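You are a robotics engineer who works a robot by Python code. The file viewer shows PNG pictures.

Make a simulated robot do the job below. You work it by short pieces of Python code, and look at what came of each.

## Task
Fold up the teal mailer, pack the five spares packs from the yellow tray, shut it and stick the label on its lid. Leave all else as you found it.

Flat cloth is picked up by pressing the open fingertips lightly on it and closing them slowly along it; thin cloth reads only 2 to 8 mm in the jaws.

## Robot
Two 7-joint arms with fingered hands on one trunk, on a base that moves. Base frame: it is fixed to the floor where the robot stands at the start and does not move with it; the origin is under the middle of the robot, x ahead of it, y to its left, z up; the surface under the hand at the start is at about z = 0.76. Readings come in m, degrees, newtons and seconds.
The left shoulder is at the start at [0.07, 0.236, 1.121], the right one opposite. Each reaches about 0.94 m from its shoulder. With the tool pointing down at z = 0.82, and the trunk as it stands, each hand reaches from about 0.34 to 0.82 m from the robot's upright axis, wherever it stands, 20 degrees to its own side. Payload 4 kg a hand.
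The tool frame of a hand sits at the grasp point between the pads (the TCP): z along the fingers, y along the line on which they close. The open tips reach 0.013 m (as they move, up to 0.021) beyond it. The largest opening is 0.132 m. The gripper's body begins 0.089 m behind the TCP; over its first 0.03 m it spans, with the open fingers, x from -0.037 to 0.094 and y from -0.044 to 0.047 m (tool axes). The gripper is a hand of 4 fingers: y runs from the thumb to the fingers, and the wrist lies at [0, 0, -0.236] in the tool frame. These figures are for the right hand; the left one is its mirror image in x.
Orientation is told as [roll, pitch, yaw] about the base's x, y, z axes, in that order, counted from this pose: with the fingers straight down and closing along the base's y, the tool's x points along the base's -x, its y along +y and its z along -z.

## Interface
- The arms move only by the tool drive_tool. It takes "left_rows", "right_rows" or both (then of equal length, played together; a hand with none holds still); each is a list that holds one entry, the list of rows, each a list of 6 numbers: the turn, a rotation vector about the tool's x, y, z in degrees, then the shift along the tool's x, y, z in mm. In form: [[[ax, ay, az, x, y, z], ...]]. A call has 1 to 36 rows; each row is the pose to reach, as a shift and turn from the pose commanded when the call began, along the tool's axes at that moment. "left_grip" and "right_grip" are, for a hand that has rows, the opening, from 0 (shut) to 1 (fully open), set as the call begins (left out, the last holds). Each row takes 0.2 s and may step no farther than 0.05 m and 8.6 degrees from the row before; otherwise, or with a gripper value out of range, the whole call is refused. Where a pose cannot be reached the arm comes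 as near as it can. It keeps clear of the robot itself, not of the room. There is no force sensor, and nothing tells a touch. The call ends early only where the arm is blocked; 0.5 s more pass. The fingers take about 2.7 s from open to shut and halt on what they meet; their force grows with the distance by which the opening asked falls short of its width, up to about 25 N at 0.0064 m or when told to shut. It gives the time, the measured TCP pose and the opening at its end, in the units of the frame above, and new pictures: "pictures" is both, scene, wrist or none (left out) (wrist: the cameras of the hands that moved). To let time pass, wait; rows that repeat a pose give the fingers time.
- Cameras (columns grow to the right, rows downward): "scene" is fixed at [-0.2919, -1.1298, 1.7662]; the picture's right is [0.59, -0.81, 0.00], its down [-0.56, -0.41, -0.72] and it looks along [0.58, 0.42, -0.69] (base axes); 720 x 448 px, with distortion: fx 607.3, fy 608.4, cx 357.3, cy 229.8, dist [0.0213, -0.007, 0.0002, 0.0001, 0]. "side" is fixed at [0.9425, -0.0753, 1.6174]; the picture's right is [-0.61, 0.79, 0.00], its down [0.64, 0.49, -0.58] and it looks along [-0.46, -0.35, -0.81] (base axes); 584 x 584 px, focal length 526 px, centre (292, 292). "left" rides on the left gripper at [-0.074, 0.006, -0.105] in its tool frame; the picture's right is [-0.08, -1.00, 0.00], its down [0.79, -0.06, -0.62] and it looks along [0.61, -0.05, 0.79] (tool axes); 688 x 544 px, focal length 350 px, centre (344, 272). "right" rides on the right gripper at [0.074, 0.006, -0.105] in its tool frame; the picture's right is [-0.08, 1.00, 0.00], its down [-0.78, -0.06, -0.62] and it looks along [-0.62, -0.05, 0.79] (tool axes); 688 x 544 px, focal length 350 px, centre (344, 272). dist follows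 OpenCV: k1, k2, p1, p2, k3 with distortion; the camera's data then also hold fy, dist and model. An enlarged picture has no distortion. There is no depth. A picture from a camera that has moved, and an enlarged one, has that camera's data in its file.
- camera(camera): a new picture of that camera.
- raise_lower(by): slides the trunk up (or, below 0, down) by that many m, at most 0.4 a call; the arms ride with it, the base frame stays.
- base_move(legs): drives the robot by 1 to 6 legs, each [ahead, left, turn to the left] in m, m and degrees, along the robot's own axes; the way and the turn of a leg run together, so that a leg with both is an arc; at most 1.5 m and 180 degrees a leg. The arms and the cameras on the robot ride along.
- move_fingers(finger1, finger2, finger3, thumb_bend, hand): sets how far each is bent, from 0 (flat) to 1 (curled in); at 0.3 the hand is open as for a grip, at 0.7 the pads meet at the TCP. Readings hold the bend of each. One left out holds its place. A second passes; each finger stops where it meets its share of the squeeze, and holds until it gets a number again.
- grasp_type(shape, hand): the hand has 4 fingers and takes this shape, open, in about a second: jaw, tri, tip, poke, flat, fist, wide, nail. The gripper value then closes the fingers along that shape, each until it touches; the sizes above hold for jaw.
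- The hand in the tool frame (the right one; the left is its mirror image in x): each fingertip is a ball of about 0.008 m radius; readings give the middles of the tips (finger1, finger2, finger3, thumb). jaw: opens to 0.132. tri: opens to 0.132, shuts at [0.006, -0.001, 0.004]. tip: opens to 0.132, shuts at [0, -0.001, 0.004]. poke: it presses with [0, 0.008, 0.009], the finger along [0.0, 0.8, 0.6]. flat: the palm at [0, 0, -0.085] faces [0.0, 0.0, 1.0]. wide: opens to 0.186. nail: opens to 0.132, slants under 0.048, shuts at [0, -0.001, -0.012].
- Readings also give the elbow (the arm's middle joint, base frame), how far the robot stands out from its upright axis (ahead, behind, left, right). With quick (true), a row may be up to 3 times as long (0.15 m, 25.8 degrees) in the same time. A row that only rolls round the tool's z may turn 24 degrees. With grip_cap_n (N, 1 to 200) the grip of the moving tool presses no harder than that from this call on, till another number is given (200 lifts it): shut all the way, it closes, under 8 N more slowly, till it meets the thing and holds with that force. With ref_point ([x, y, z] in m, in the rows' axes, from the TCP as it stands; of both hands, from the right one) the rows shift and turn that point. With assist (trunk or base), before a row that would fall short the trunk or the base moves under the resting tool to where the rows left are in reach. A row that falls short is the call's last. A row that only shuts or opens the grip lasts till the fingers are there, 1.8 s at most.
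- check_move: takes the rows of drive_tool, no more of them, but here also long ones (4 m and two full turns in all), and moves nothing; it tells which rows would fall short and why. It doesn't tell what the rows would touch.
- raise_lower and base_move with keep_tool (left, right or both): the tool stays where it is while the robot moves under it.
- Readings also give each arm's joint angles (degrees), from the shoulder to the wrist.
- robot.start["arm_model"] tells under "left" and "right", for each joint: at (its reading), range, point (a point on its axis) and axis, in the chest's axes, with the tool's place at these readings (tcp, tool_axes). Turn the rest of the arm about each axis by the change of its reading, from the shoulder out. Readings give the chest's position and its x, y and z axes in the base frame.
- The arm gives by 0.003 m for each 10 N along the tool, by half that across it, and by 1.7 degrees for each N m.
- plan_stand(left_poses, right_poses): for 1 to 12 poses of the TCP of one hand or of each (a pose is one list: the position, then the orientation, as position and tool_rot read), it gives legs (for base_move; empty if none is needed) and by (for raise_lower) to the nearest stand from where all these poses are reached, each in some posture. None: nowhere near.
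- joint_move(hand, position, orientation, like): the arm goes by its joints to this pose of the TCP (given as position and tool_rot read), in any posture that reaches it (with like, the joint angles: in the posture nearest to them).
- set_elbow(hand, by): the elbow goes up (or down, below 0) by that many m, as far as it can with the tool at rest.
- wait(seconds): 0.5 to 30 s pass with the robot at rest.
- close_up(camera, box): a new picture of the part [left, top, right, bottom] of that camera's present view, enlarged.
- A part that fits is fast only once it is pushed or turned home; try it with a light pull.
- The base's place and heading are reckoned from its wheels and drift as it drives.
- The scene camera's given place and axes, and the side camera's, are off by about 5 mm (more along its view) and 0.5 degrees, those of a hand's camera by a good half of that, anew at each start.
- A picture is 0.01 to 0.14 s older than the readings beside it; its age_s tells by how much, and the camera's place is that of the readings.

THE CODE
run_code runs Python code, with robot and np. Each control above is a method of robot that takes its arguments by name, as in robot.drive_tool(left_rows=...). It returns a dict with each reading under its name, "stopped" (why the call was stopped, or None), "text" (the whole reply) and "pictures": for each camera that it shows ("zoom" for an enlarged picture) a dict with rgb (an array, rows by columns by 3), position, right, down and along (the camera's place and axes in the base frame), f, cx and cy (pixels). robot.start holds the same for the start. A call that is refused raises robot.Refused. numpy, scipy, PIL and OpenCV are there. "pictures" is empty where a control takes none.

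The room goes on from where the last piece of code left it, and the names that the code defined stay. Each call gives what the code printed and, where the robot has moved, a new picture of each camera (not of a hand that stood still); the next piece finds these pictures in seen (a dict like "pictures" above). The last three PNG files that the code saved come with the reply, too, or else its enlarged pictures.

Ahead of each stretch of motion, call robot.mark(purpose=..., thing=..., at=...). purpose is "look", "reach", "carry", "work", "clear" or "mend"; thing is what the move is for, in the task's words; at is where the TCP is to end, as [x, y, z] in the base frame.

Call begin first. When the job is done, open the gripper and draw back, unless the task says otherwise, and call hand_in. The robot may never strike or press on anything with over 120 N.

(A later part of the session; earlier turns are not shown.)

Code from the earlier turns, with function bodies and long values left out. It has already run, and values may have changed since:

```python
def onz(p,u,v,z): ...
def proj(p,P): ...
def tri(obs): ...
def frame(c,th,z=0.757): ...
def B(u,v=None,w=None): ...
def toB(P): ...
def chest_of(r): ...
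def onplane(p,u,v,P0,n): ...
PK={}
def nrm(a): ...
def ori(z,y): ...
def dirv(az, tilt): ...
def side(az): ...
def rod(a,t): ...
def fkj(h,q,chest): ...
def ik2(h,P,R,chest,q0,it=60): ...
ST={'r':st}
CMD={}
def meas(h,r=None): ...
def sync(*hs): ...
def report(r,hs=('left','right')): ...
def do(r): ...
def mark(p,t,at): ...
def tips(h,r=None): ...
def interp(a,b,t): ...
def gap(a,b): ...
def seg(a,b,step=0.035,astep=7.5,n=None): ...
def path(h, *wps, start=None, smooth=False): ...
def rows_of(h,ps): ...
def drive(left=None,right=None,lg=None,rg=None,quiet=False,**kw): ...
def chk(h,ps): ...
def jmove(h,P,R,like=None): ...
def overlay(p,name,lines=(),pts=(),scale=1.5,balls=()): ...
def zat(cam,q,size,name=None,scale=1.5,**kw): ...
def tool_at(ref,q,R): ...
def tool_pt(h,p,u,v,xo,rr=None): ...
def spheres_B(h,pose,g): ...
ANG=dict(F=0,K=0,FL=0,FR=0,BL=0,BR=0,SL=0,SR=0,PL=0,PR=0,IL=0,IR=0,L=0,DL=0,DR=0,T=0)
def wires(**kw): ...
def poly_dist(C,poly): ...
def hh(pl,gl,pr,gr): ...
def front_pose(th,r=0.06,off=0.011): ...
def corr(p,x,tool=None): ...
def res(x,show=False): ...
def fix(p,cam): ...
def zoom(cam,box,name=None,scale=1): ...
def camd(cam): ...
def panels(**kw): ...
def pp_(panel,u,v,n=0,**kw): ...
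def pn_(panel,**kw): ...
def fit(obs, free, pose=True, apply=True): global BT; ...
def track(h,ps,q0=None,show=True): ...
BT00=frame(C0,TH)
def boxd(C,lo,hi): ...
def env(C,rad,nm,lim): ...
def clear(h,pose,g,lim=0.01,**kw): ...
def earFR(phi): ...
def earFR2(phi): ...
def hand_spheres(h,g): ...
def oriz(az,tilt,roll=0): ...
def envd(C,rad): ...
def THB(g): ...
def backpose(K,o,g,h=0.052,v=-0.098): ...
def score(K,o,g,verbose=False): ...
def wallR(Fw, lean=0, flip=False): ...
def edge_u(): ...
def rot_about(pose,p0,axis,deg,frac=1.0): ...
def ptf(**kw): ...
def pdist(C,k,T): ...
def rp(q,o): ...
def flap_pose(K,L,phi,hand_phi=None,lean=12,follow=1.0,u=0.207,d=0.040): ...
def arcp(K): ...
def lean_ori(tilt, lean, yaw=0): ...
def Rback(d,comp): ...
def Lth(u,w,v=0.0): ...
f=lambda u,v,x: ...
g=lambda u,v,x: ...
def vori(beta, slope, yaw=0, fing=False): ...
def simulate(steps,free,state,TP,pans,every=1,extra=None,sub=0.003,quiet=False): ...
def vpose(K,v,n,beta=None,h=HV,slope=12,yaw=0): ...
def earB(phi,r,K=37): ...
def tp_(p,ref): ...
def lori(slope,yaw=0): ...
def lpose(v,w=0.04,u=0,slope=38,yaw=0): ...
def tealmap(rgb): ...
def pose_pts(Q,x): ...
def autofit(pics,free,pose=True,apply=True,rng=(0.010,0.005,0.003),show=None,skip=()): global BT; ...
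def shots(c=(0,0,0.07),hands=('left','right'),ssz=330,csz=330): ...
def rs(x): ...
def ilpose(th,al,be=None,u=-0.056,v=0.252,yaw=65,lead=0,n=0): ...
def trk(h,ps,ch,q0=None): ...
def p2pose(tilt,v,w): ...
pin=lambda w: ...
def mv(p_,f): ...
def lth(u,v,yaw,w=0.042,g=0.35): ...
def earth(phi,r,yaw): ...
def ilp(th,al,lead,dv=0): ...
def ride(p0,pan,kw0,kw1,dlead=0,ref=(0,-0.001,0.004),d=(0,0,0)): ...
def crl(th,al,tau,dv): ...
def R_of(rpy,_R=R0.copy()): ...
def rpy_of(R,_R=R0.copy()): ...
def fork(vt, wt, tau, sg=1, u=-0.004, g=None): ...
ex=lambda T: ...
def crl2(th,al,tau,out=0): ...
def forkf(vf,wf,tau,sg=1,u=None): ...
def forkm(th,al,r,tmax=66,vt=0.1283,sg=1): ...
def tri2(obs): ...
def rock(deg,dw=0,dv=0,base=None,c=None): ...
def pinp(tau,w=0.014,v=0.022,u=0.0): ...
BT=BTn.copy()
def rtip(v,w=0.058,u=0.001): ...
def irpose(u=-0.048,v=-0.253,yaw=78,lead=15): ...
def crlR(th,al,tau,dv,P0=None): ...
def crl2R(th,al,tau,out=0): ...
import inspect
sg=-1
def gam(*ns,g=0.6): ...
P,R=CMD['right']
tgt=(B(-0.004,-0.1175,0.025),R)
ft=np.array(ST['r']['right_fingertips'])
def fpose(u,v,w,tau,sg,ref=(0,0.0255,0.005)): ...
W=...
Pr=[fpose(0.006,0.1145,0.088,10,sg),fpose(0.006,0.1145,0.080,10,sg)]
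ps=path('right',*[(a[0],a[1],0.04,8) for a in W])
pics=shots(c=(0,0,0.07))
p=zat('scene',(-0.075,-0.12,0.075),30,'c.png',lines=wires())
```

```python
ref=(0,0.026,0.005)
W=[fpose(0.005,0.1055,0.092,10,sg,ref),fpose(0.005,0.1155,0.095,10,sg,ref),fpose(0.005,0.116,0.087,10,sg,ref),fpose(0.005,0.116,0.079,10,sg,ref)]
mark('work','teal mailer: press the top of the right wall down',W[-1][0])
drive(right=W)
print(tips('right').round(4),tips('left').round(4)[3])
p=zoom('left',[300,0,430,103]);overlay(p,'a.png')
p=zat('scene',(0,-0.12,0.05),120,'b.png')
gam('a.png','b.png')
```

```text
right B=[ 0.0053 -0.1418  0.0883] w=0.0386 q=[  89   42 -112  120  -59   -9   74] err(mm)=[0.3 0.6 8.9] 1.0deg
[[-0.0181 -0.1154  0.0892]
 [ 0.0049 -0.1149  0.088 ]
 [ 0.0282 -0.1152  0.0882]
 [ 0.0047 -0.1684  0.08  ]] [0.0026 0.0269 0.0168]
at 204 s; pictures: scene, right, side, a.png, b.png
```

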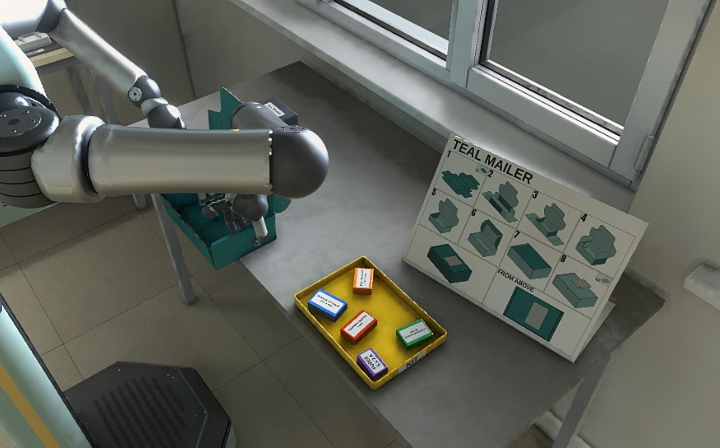

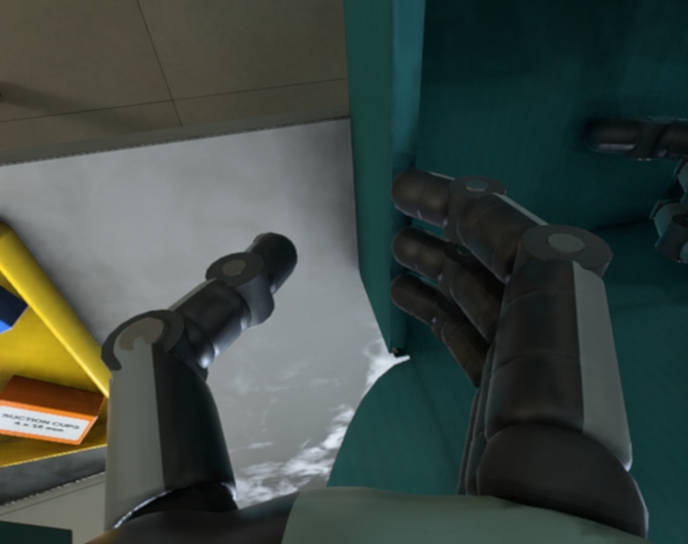

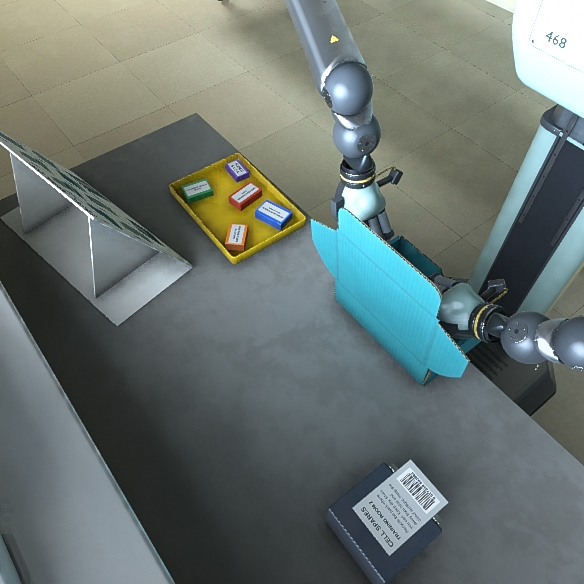

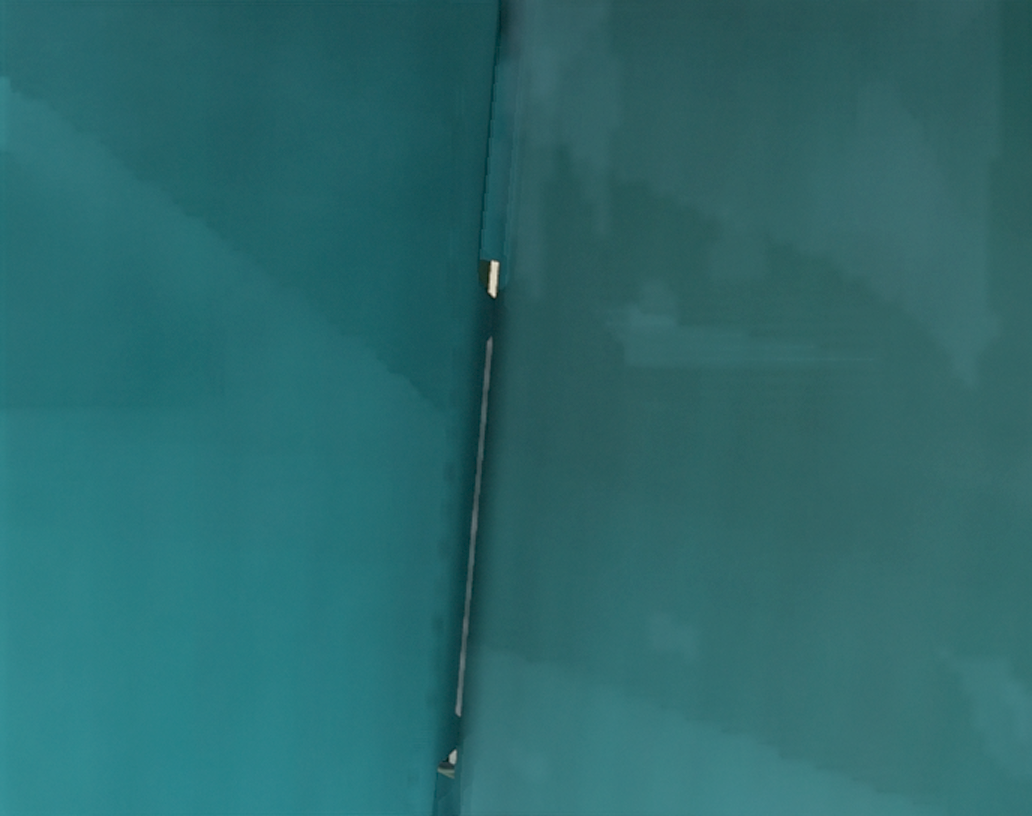

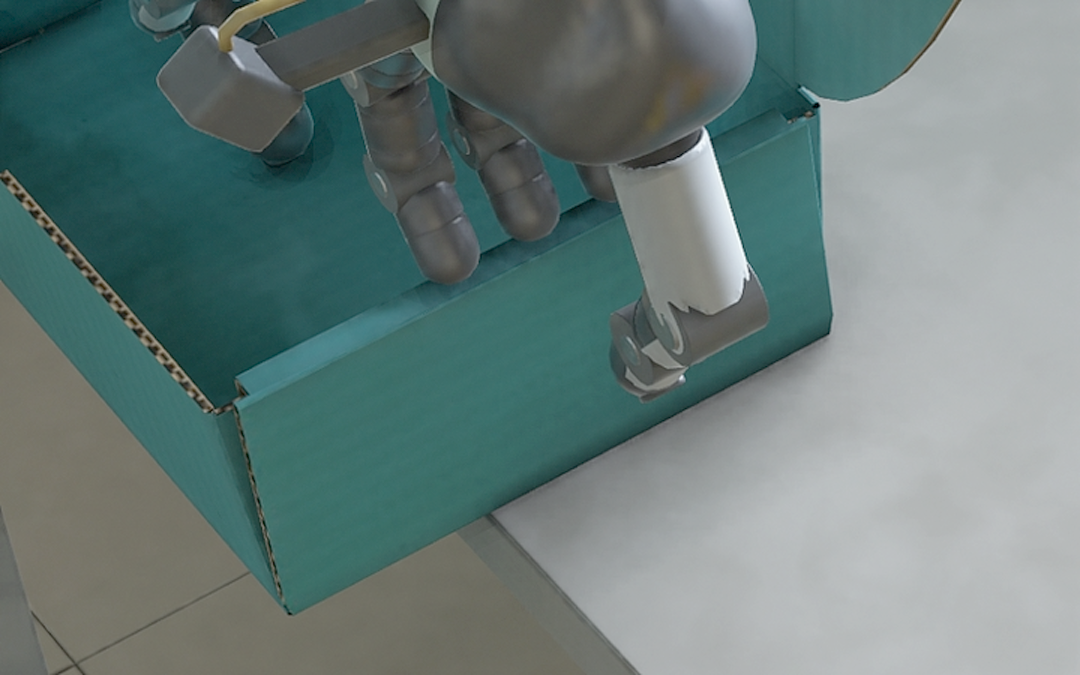

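```python
WL=[pinp(56,0.035,0.032,u=0.003),fpose(0.004,0.035,0.105,48,1,ref),fpose(0.005,0.065,0.112,40,1,ref),fpose(0.005,0.097,0.108,32,1,ref),fpose(0.005,0.1155,0.098,25,1,ref)]
PL_=[fpose(0.005,0.116,0.088,25,1,ref),fpose(0.005,0.116,0.079,25,1,ref)]
ps=path('left',*[(a[0],a[1],0.04,8.2) for a in WL])
for p in ps+PL_: print(toB(p[0]).round(3),clear('left',p,1.0,0.012),'|',clear('left',p,0.6,0.012),'|',clear('left',p,0.28,0.012),'|',hh(p,0.3,CMD['right'],0.28))
o=track('left',ps+PL_); chk('left',ps+PL_)
print(toB(CMD['left'][0]))
```

```text
[ 0.003 -0.007  0.1  ]  |  |  | f3.3.00-f3.1.00 59
[0.003 0.024 0.095] SL:th.0.75 11, PL:th.0.75 6, IL:th.0.75 6 | BL:th.1.00 12, SL:th.0.75 11, PL:th.0.75 5, IL:th.0.75 5 | PL:th.0.75 7, IL:th.0.75 7 | f3.3.00-f3.1.00 90
[0.004 0.056 0.089] FL:th.2.00 1, BL:th.2.00 -6, SL:th.1.50 -11, PL:th.1.00 -6, IL:th.2.25 -11 | FL:th.1.50 2, BL:th.1.50 -4, SL:th.1.25 -11, PL:th.1.25 -8, IL:th.1.75 -9 | FL:th.1.25 5, BL:th.1.25 -1, SL:th.1.25 -10, PL:th.1.25 -12, IL:th.1.50 -9 | f3.3.00-f3.1.00 121
[0.005 0.088 0.099]  | FL:th.3.00 6, BL:th.3.00 -1, SL:th.3.00 -7, PL:th.2.50 2, IL:th.3.00 0 | FL:th.2.75 11, BL:th.2.75 4, SL:th.2.50 -5, PL:th.2.75 -7, IL:th.2.75 -7 | f3.3.00-f3.1.00 149
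[0.005 0.122 0.098]  |  |  | f3.2.50-f3.1.00 181
[0.005 0.141 0.092]  |  | SL:f2.3.00 11, PL:f1.3.00 10, IL:f1.3.00 10 | f3.2.00-f3.1.00 196
[0.005 0.142 0.082]  |  | FL:f1.3.00 8, BL:f3.3.00 3, SL:f2.3.00 2, PL:f1.3.00 0, IL:f1.3.00 0 | f3.1.75-f3.1.00 198
[0.005 0.142 0.073]  | PL:f2.3.00 11, IL:f2.3.00 11 | FL:f1.3.00 -1, BL:f3.3.00 -5, SL:f2.3.00 -3, PL:f1.3.00 -9, IL:f1.3.00 -8 | f3.1.50-f3.1.00 198
left max err 0.0 min margin 25 end q [ 70.  58. -95. 117. -54.  -5.  53.] elbow [-0.14  0.5   0.44]
every row is in reach
left fingertips at the last pose, as now bent (base frame): [[0.393, -0.07, 0.842], [0.415, -0.076, 0.842], [0.437, -0.082, 0.842], [0.423, -0.045, 0.795]]
[ 0.0002 -0.0036  0.0698]
at 204 s; pictures: scene, side
```

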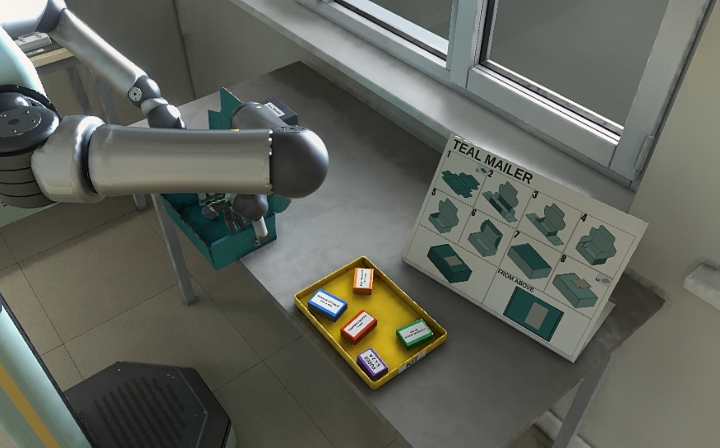

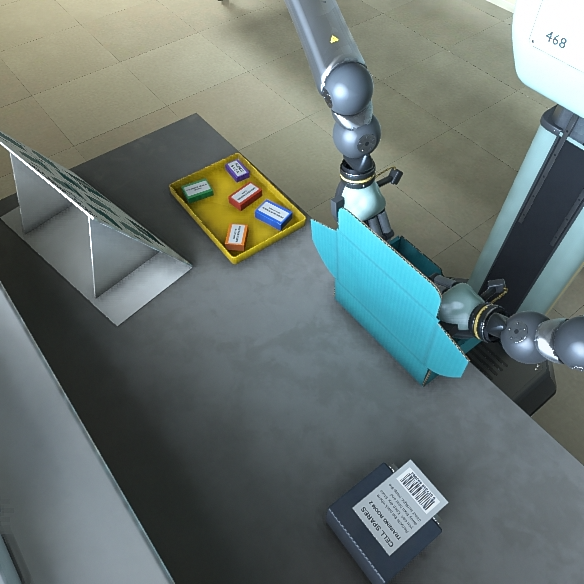

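```python
def tpose(u,v,w,tau,sg): return fpose(u,v,w,tau,sg,(0,0,0))
WL=[tpose(0.002,0.004,0.105,55,1),tpose(0.004,0.028,0.137,47,1),tpose(0.005,0.064,0.150,39,1),tpose(0.005,0.104,0.138,31,1),tpose(0.005,0.134,0.112,25,1),fpose(0.005,0.116,0.098,25,1,ref)]
ps=path('left',*[(a[0],a[1],0.047,8.2) for a in WL])
bad=False
for p in ps:
    c=[clear('left',p,g,0.008) for g in (1.0,0.6,0.28)]; bad|=any(c); print(toB(p[0]).round(3),c)
if not bad:
    mark('reach','teal mailer: top of the left wall',ps[-1][0])
    rp=fpose(0.005,0.116,0.0835,10,-1,ref)
    drive(left=ps,right=seg(CMD['right'],rp,n=2),lg=0.28)
    print(tips('left').round(4),tips('right').round(4)); print(ST['r']['left_shape'],ST['r']['left_bend'])
    overlay(camd('left'),'a.png',lines=wires()); p=zat('scene',(-0.042,0.115,0.008),40,'b.png'); gam('a.png','b.png',g=0.5)
```

```text
[0.002 0.004 0.105] ['', '', '']
[0.004 0.028 0.137] ['', '', '']
[0.005 0.064 0.15 ] ['', '', '']
[0.005 0.104 0.138] ['', '', '']
[0.005 0.134 0.112] ['', '', '']
[0.005 0.142 0.092] ['', '', '']
left B=[0.0043 0.1409 0.0925] w=0.0377 q=[  88   57 -114  121  -46   -1   58] err(mm)=[-0.7 -0.8  1. ] 0.2deg
right B=[ 0.0054 -0.1434  0.09  ] w=0.0375 q=[  90   42 -112  120  -60   -9   74] err(mm)=[ 0.4 -0.9  6.1] 0.7deg
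[[-0.0196  0.1148  0.0998]
 [ 0.0043  0.1146  0.0985]
 [ 0.027   0.1152  0.0994]
 [ 0.0042  0.1657  0.0775]] [[-0.0174 -0.1173  0.0903]
 [ 0.005  -0.1164  0.0896]
 [ 0.0283 -0.1167  0.0897]
 [ 0.0047 -0.17    0.0818]]
jaw [0.59, 0.59, 0.59, 0.58]
at 206 s; pictures: scene, left, side, a.png, b.png
```

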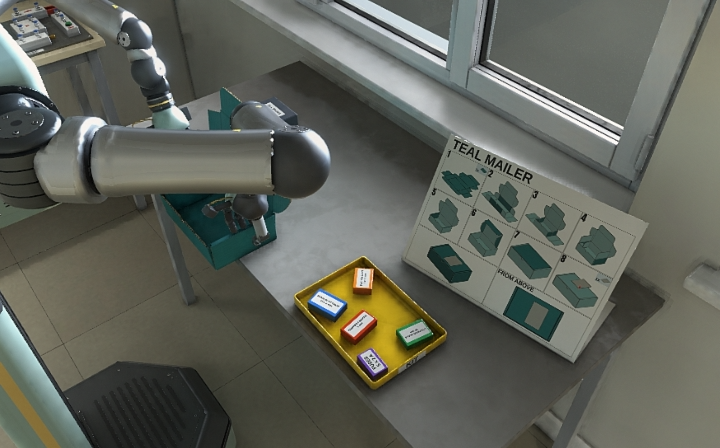

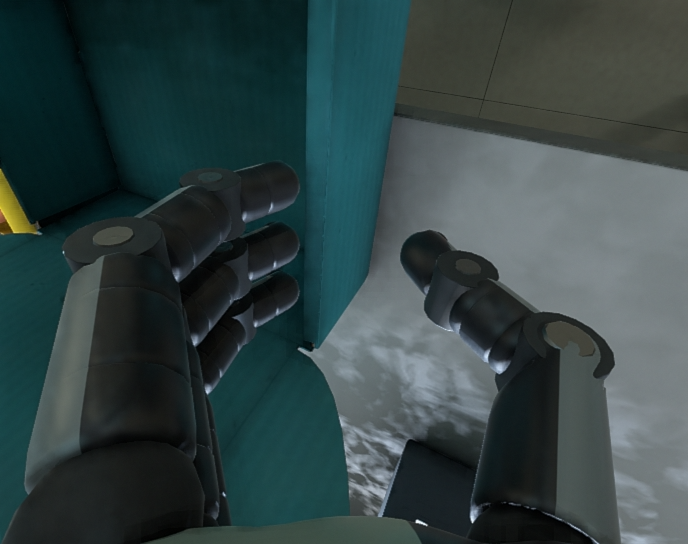

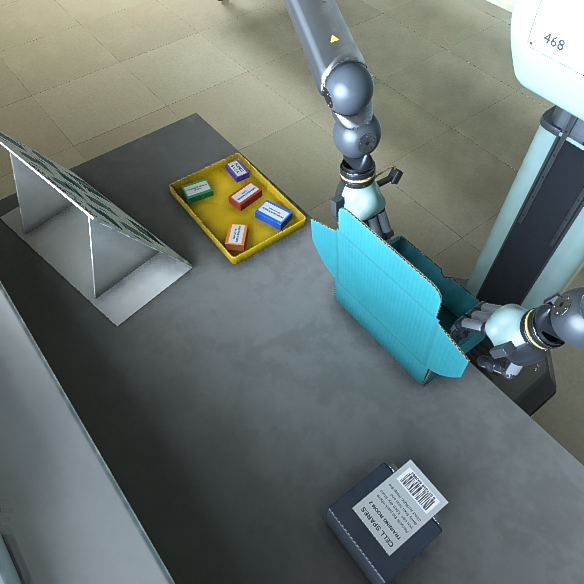

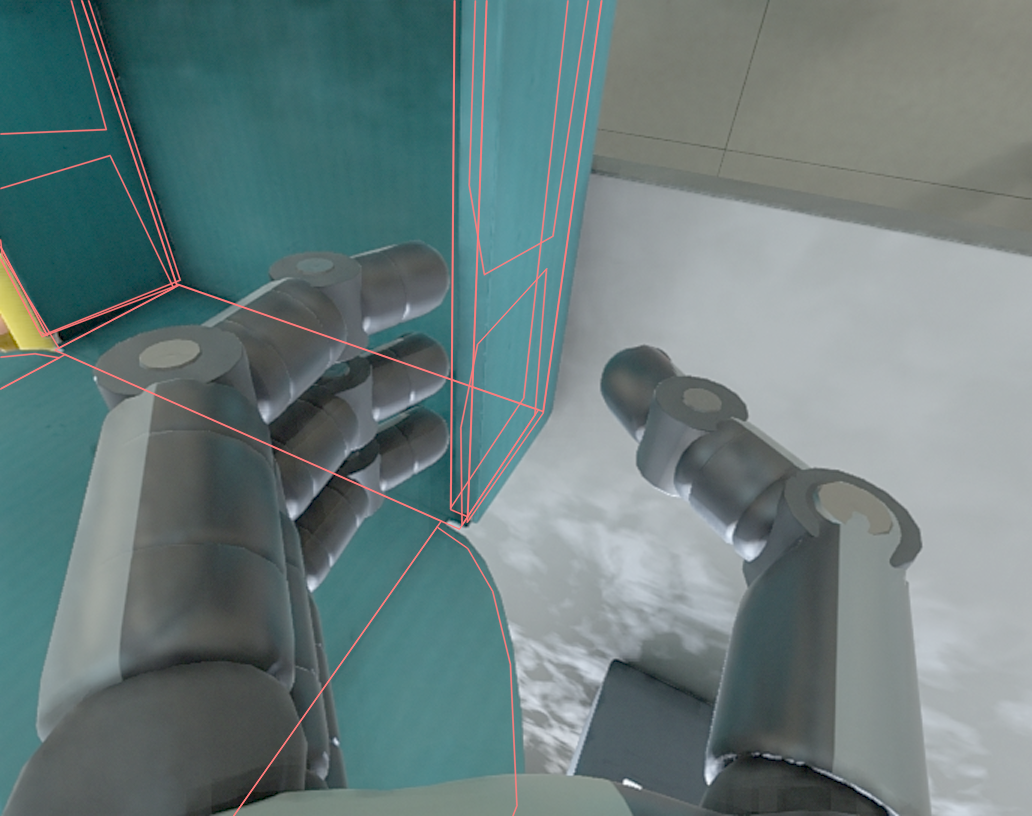

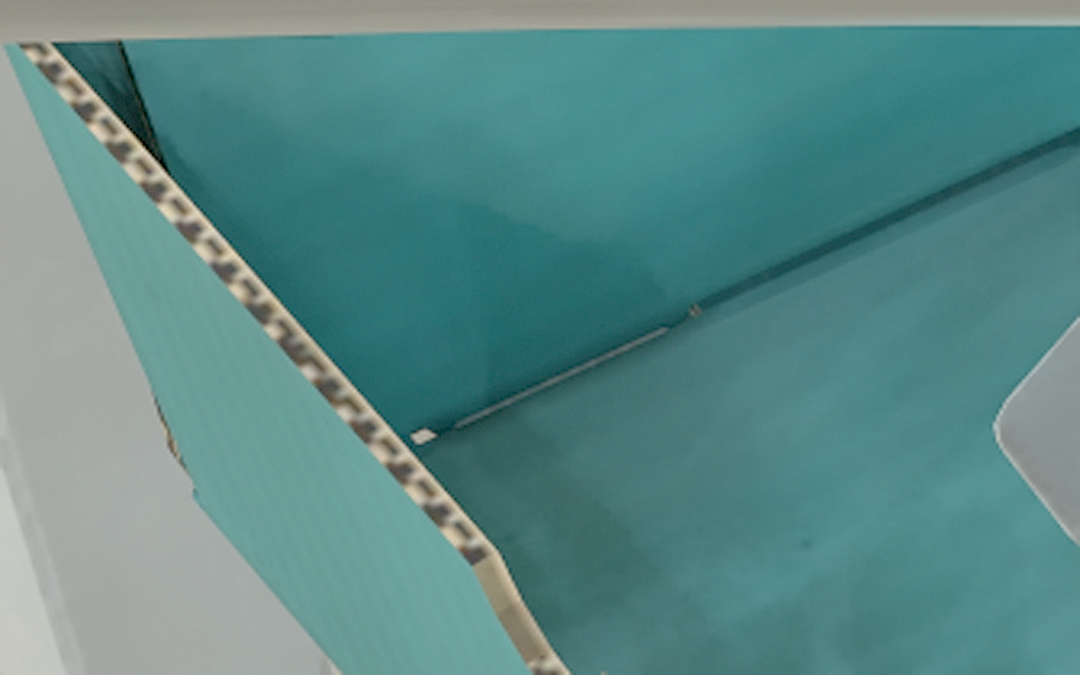

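```python
PL_=[fpose(0.005,0.120,0.090,25,1,ref),fpose(0.005,0.120,0.079,25,1,ref)]
mark('work','teal mailer: press the top of the left wall down',PL_[-1][0])
drive(left=PL_)
print(tips('left').round(4),tips('right').round(4))
overlay(camd('left'),'a.png'); p=zat('scene',(-0.042,0.115,0.008),40,'b.png'); p=zat('left',(-0.0,-0.115,0.008),260,'c.png');gam('a.png','b.png','c.png',g=0.5)
```

```text
left B=[0.0036 0.146  0.08  ] w=0.0387 q=[  86   58 -115  119  -44   -1   56] err(mm)=[-1.4  0.3  7.5] 0.7deg
[[-0.0201  0.1195  0.087 ]
 [ 0.0035  0.1192  0.0872]
 [ 0.0266  0.1195  0.0866]
 [ 0.004   0.1706  0.0652]] [[-0.0174 -0.1172  0.0902]
 [ 0.005  -0.1163  0.0894]
 [ 0.028  -0.1153  0.0899]
 [ 0.0047 -0.1699  0.0816]]
at 207 s; pictures: scene, left, side, a.png, b.png, c.png
```

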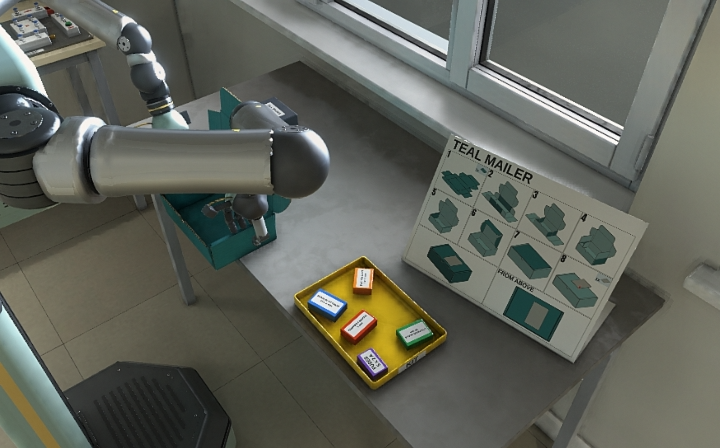

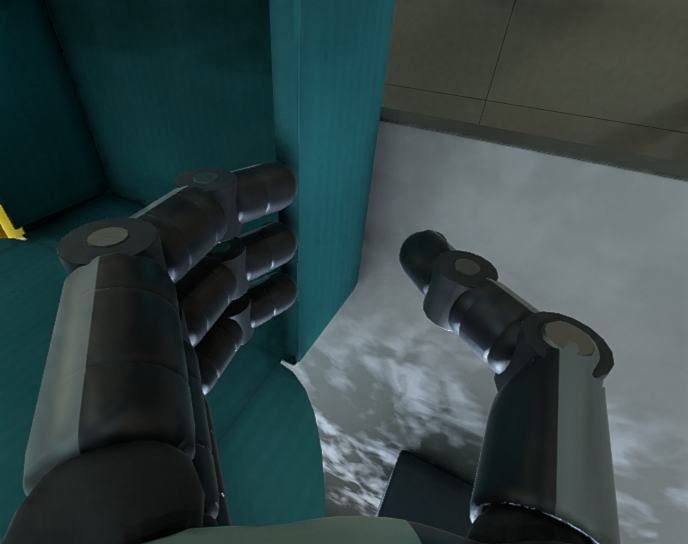

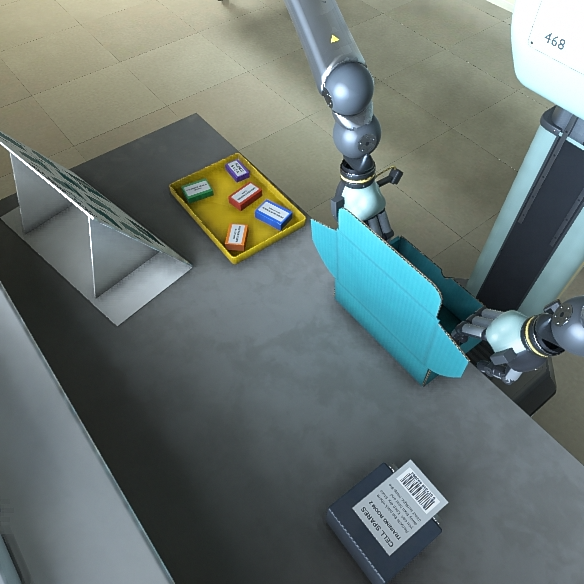

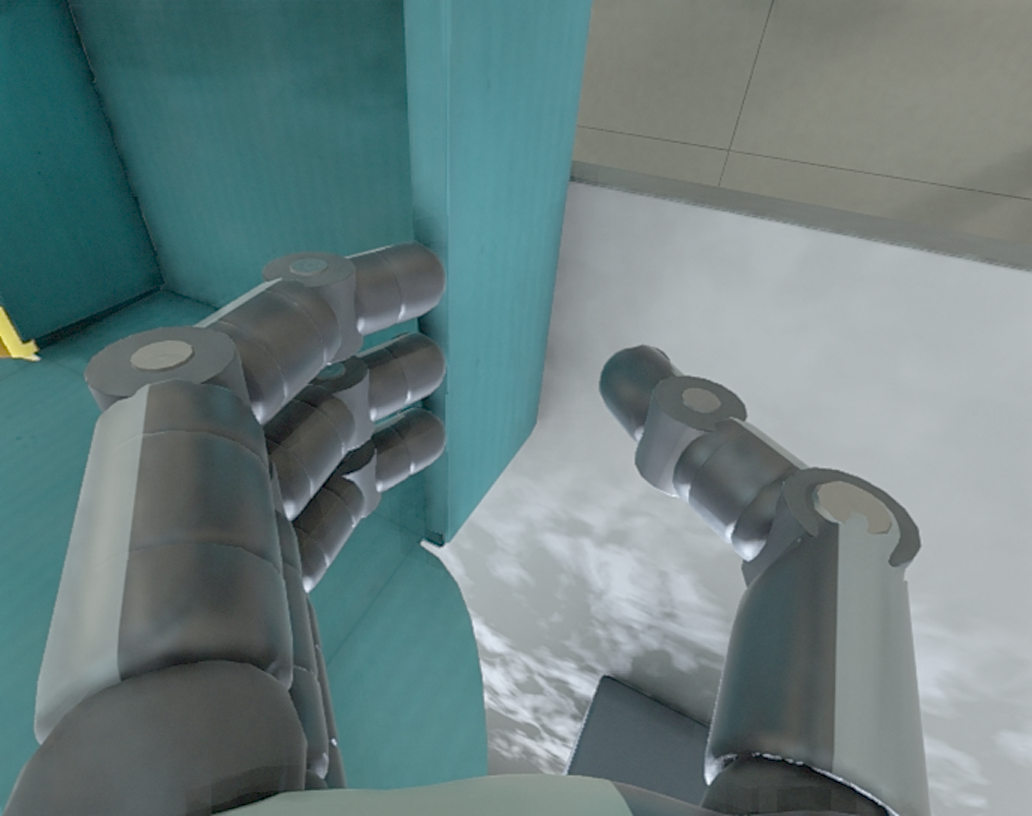

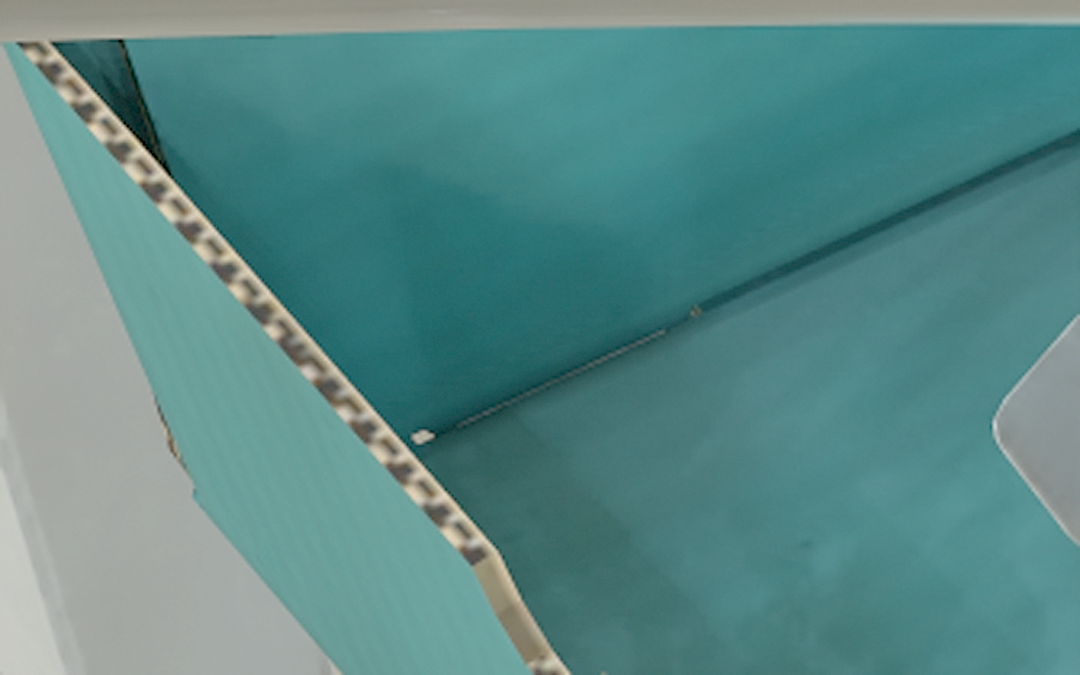

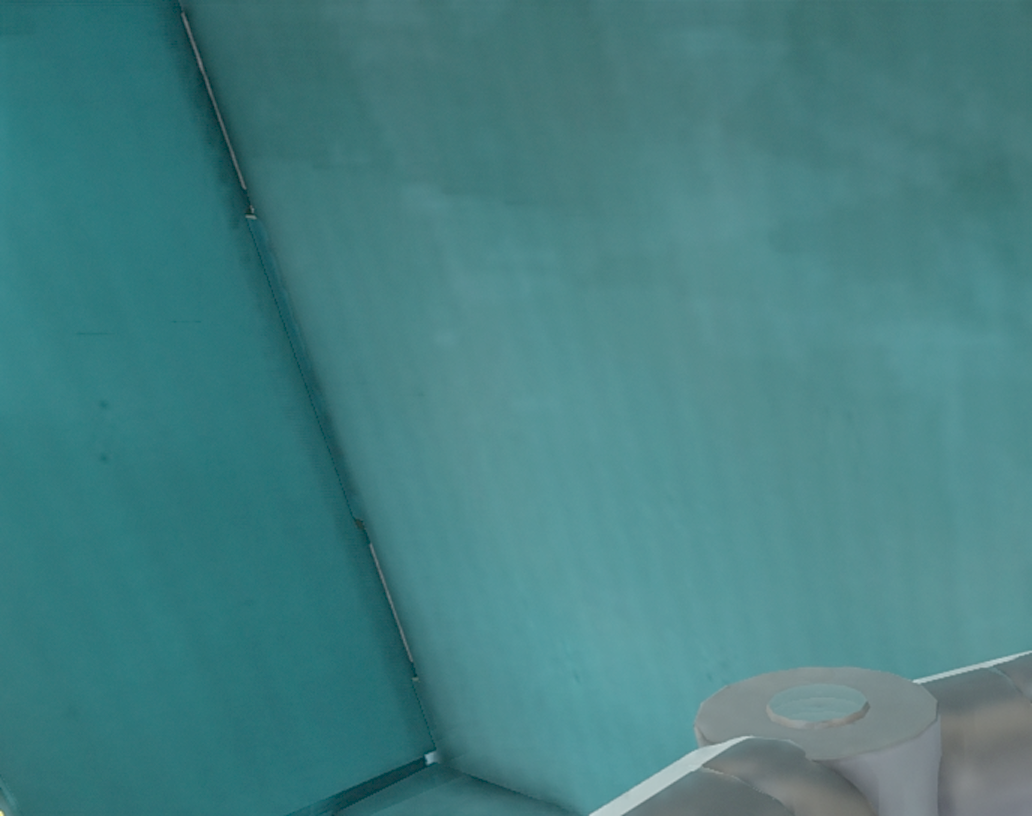

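```python
du=0.082
l0=fpose(0.005,0.120,0.0835,25,1,ref); r0=fpose(0.005,0.116,0.0858,10,-1,ref)
us=[0.006,0.022,0.042,0.062,0.076,du]
Lp=[l0]+[(l0[0]+BT[:3,0]*x,l0[1]) for x in us]; Rp=[r0]+[(r0[0]+BT[:3,0]*x,r0[1]) for x in us]
track('left',Lp);track('right',Rp)
mark('carry','teal mailer: slide back onto the table',Rp[-1][0])
drive(left=Lp,right=Rp)
BT=frame(B(du,0,0)[:2],np.arctan2(BT[1,0],BT[0,0]))
pics=shots(c=(0,0,0.07))
autofit(pics,['F','K','L','DL','DR'],skip=('FR','BR','FL','BL'))
print(tips('left').round(4),tips('right').round(4),edge_u())
overlay(pics[0],'a.png',lines=wires());overlay(pics[1],'b.png',lines=wires())
for g in (0.26,0.33,0.42):
    s,nm=hand_spheres('right',g)
    print(g,[(n,(c[:3]*1000).round().astype(int).tolist(),int(c[3]*1000)) for c,n in zip(s,nm) if n[:2] in('f2','th') and n.endswith(('00','50'))])
print(PK)
```

```text
left max err 0.0 min margin 26 end q [ 75.  50. -97. 101. -55.   4.  48.] elbow [-0.1   0.47  0.44]
right max err 0.0 min margin 20 end q [  85.   37. -105.  102.  -64.   -3.   63.] elbow [-0.04 -0.43  0.48]
left B=[0.0868 0.1434 0.0801] w=0.0373 q=[  86   49 -112  103  -46    8   52] err(mm)=[-0.2 -2.3  3.1] 0.8deg
right B=[ 0.0854 -0.1429  0.0891] w=0.0371 q=[  90   36 -112  104  -59   -1   66] err(mm)=[-1.6 -0.4  2.9] 0.2deg
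shift [-29.1   1.5  -1. ] {'F': 85.9, 'K': 78.9, 'L': -4.8, 'DL': -6.4, 'DR': 12.8} n [127, 135, 50, 46] med err [1.3, 1.2, 2.1, 0.2]
[[0.0088 0.116  0.0864]
 [0.0319 0.1171 0.0862]
 [0.0548 0.1163 0.0866]
 [0.0314 0.167  0.0653]] [[ 0.0118 -0.1162  0.0887]
 [ 0.0341 -0.1171  0.0886]
 [ 0.0577 -0.1172  0.0891]
 [ 0.0348 -0.1706  0.0811]] -0.07726201040006278
0.26 [('f2.0.00', [0, 31, -91], 12), ('f2.0.50', [0, 38, -69], 12), ('f2.1.00', [0, 46, -47], 12), ('f2.1.50', [0, 41, -32], 11), ('f2.2.00', [0, 36, -18], 10), ('f2.2.50', [0, 30, -6], 9), ('f2.3.00', [0, 25, 5], 8), ('th.0.00', [0, -31, -91], 12), ('th.0.50', [0, -42, -69], 12), ('th.1.00', [0, -53, -46], 12), ('th.1.50', [0, -45, -33], 11), ('th.2.00', [0, -37, -20], 10), ('th.2.50', [0, -32, -8], 9), ('th.3.00', [0, -27, 4], 8)]
0.33 [('f2.0.00', [0, 31, -91], 12), ('f2.0.50', [0, 40, -69], 12), ('f2.1.00', [0, 49, -47], 12), ('f2.1.50', [0, 44, -32], 11), ('f2.2.00', [0, 40, -18], 10), ('f2.2.50', [0, 35, -6], 9), ('f2.3.00', [0, 30, 5], 8), ('th.0.00', [0, -31, -91], 12), ('th.0.50', [0, -44, -69], 12), ('th.1.00', [0, -56, -47], 12), ('th.1.50', [0, -49, -33], 11), ('th.2.00', [0, -41, -20], 10), ('th.2.50', [0, -36, -8], 9), ('th.3.00', [0, -32, 4], 8)]
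0.42 [('f2.0.00', [0, 31, -91], 12), ('f2.0.50', [0, 41, -69], 12), ('f2.1.00', [0, 51, -47], 12), ('f2.1.50', [0, 47, -33], 11), ('f2.2.00', [0, 44, -18], 10), ('f2.2.50', [0, 40, -7], 9), ('f2.3.00', [0, 36, 5], 8), ('th.0.00', [0, -31, -91], 12), ('th.0.50', [0, -44, -69], 12), ('th.1.00', [0, -57, -47], 12), ('th.1.50', [0, -51, -33], 11), ('th.2.00', [0, -45, -20], 10), ('th.2.50', [0, -41, -8], 9), ('th.3.00', [0, -38, 4], 8)]
{'tray BL': array([ 0.4702, -0.588 ,  0.7808]), 'tray FL': array([ 0.2922, -0.5382,  0.7837]), 'tray FR': array([ 0.22  , -0.7941,  0.7829]), 'tray BR': array([ 0.399 , -0.843 ,  0.7852]), 'card base': array([ 0.5289, -0.6536,  0.7613]), 'blue1': array([ 0.3394, -0.5702,  0.7839]), 'blue2': array([ 0.3425, -0.6385,  0.7829]), 'blue3': array([ 0.2988, -0.6405,  0.7828]), 'blue4': array([ 0.2962, -0.5704,  0.7809]), 'or1': array([ 0.4318, -0.5938,  0.7824]), 'or2': array([ 0.4534, -0.6267,  0.7811]), 'or3': array([ 0.4039, -0.6577,  0.7819]), 'or4': array([ 0.3822, -0.6245,  0.783 ]), 'red1': array([ 0.3473, -0.676 ,  0.7836]), 'red2': array([ 0.3434, -0.7143,  0.7849]), 'red3': array([ 0.278 , -0.7062,  0.7826]), 'red4': array([ 0.2811, -0.6678,  0.7814]), 'gr1': array([ 0.3998, -0.7851,  0.7827]), 'gr2': array([ 0.3814, -0.8236,  0.7804]), 'gr3': array([ 0.3283, -0.7975,  0.7797]), 'gr4': array([ 0.3468, -0.7584,  0.7815]), 'pu1': array([ 0.2824, -0.7431,  0.7812]), 'pu2': array([ 0.2658, -0.7932,  0.7808]), 'pu3': array([ 0.233 , -0.7824,  0.78  ]), 'pu4': array([ 0.2502, -0.7321,  0.7801])}
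at 209 s; pictures: scene, right, left, side, a.png, b.png
```

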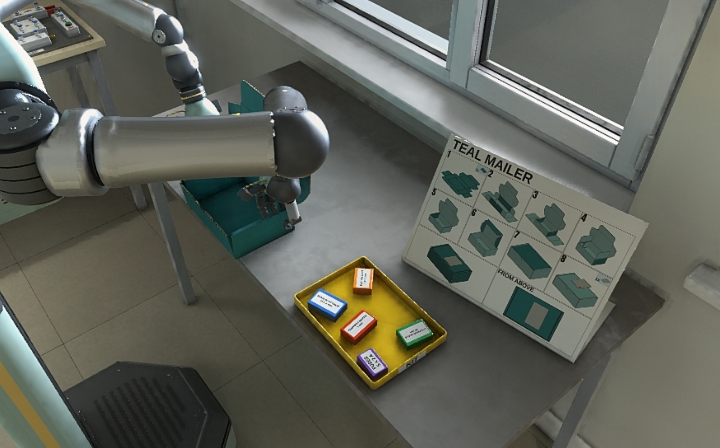

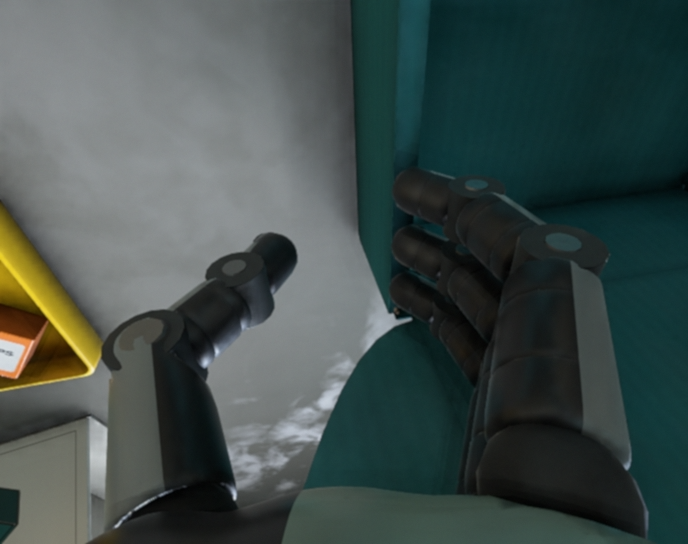

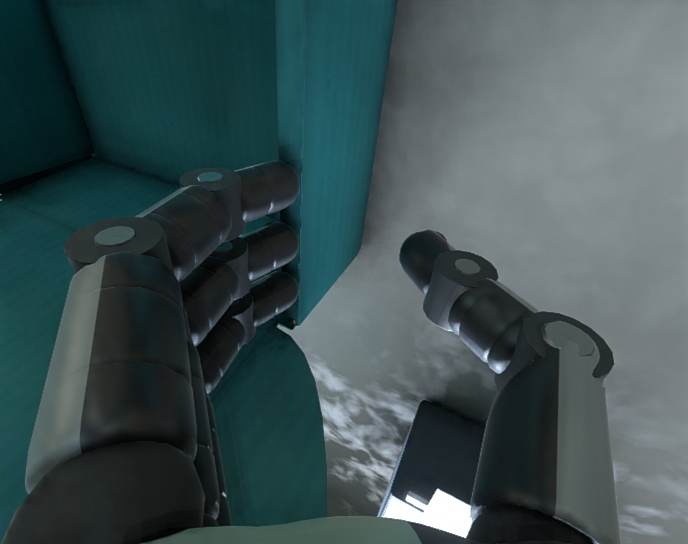

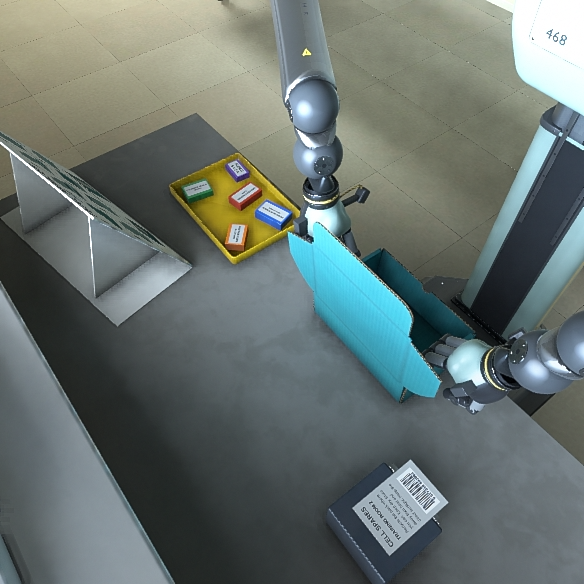

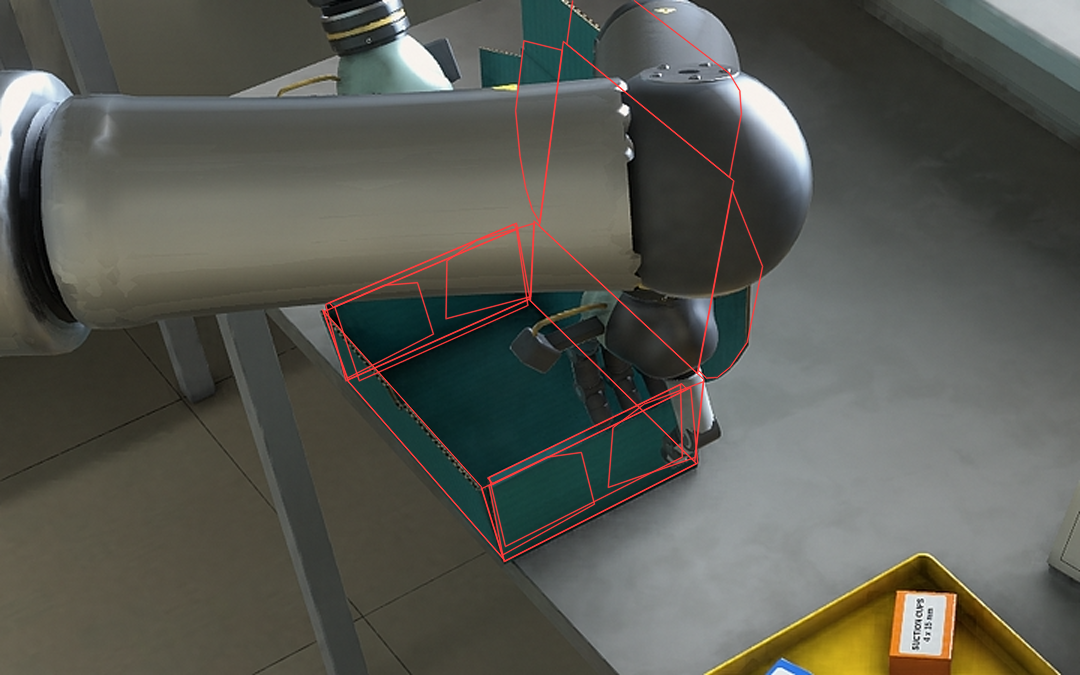

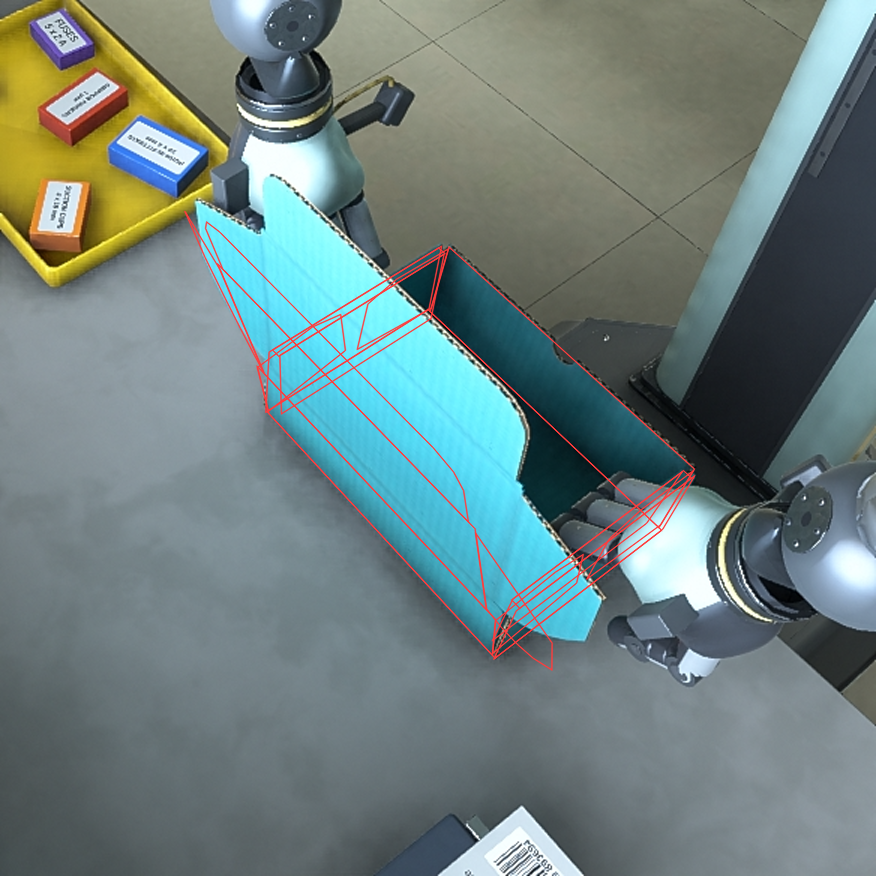

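```python
ANG.update(K=84,L=0,DL=0,DR=-3)
autofit(pics,['F','K','L','DL','DR'],skip=('FR','BR','FL','BL'))
print(edge_u(), (BT[:3,3]-BT00[:3,3])@BT00[:3,:3], np.degrees(np.arctan2(BT[1,0],BT[0,0])))
TC=toB(BT00[:3,:3]@np.array([0.01,-0.432,0.015])+BT00[:3,3])
zs=zat('scene',TC,215,'a.png',scale=2); zd=zat('side',TC,150,'b.png',scale=2)
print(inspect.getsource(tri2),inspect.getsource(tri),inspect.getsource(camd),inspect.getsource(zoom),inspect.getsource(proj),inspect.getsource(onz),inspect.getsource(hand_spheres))
```

```text
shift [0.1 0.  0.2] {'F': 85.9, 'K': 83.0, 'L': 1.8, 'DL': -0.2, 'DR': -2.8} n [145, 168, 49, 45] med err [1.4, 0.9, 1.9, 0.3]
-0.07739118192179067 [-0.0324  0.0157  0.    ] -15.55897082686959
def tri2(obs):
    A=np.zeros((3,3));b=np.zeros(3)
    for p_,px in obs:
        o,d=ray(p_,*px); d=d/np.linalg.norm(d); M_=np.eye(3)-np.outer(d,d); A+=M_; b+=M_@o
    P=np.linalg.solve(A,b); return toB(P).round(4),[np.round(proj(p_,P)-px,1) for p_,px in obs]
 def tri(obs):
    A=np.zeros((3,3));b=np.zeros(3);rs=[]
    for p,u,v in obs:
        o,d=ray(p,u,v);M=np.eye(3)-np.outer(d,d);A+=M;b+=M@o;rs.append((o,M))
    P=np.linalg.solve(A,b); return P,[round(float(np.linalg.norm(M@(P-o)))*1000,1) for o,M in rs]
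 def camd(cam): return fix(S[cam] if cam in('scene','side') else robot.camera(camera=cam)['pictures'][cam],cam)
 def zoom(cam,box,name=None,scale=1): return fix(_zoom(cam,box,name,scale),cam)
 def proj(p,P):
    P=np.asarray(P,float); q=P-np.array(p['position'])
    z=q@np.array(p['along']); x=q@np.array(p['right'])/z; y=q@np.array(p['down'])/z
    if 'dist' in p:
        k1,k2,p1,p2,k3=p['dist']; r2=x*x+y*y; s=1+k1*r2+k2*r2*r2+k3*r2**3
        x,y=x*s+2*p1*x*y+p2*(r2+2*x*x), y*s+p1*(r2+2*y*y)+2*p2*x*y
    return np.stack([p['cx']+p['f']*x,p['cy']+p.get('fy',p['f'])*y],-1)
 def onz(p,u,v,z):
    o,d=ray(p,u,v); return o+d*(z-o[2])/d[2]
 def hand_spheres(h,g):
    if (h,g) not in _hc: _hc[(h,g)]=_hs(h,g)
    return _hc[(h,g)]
at 209 s; pictures: a.png, b.png
```

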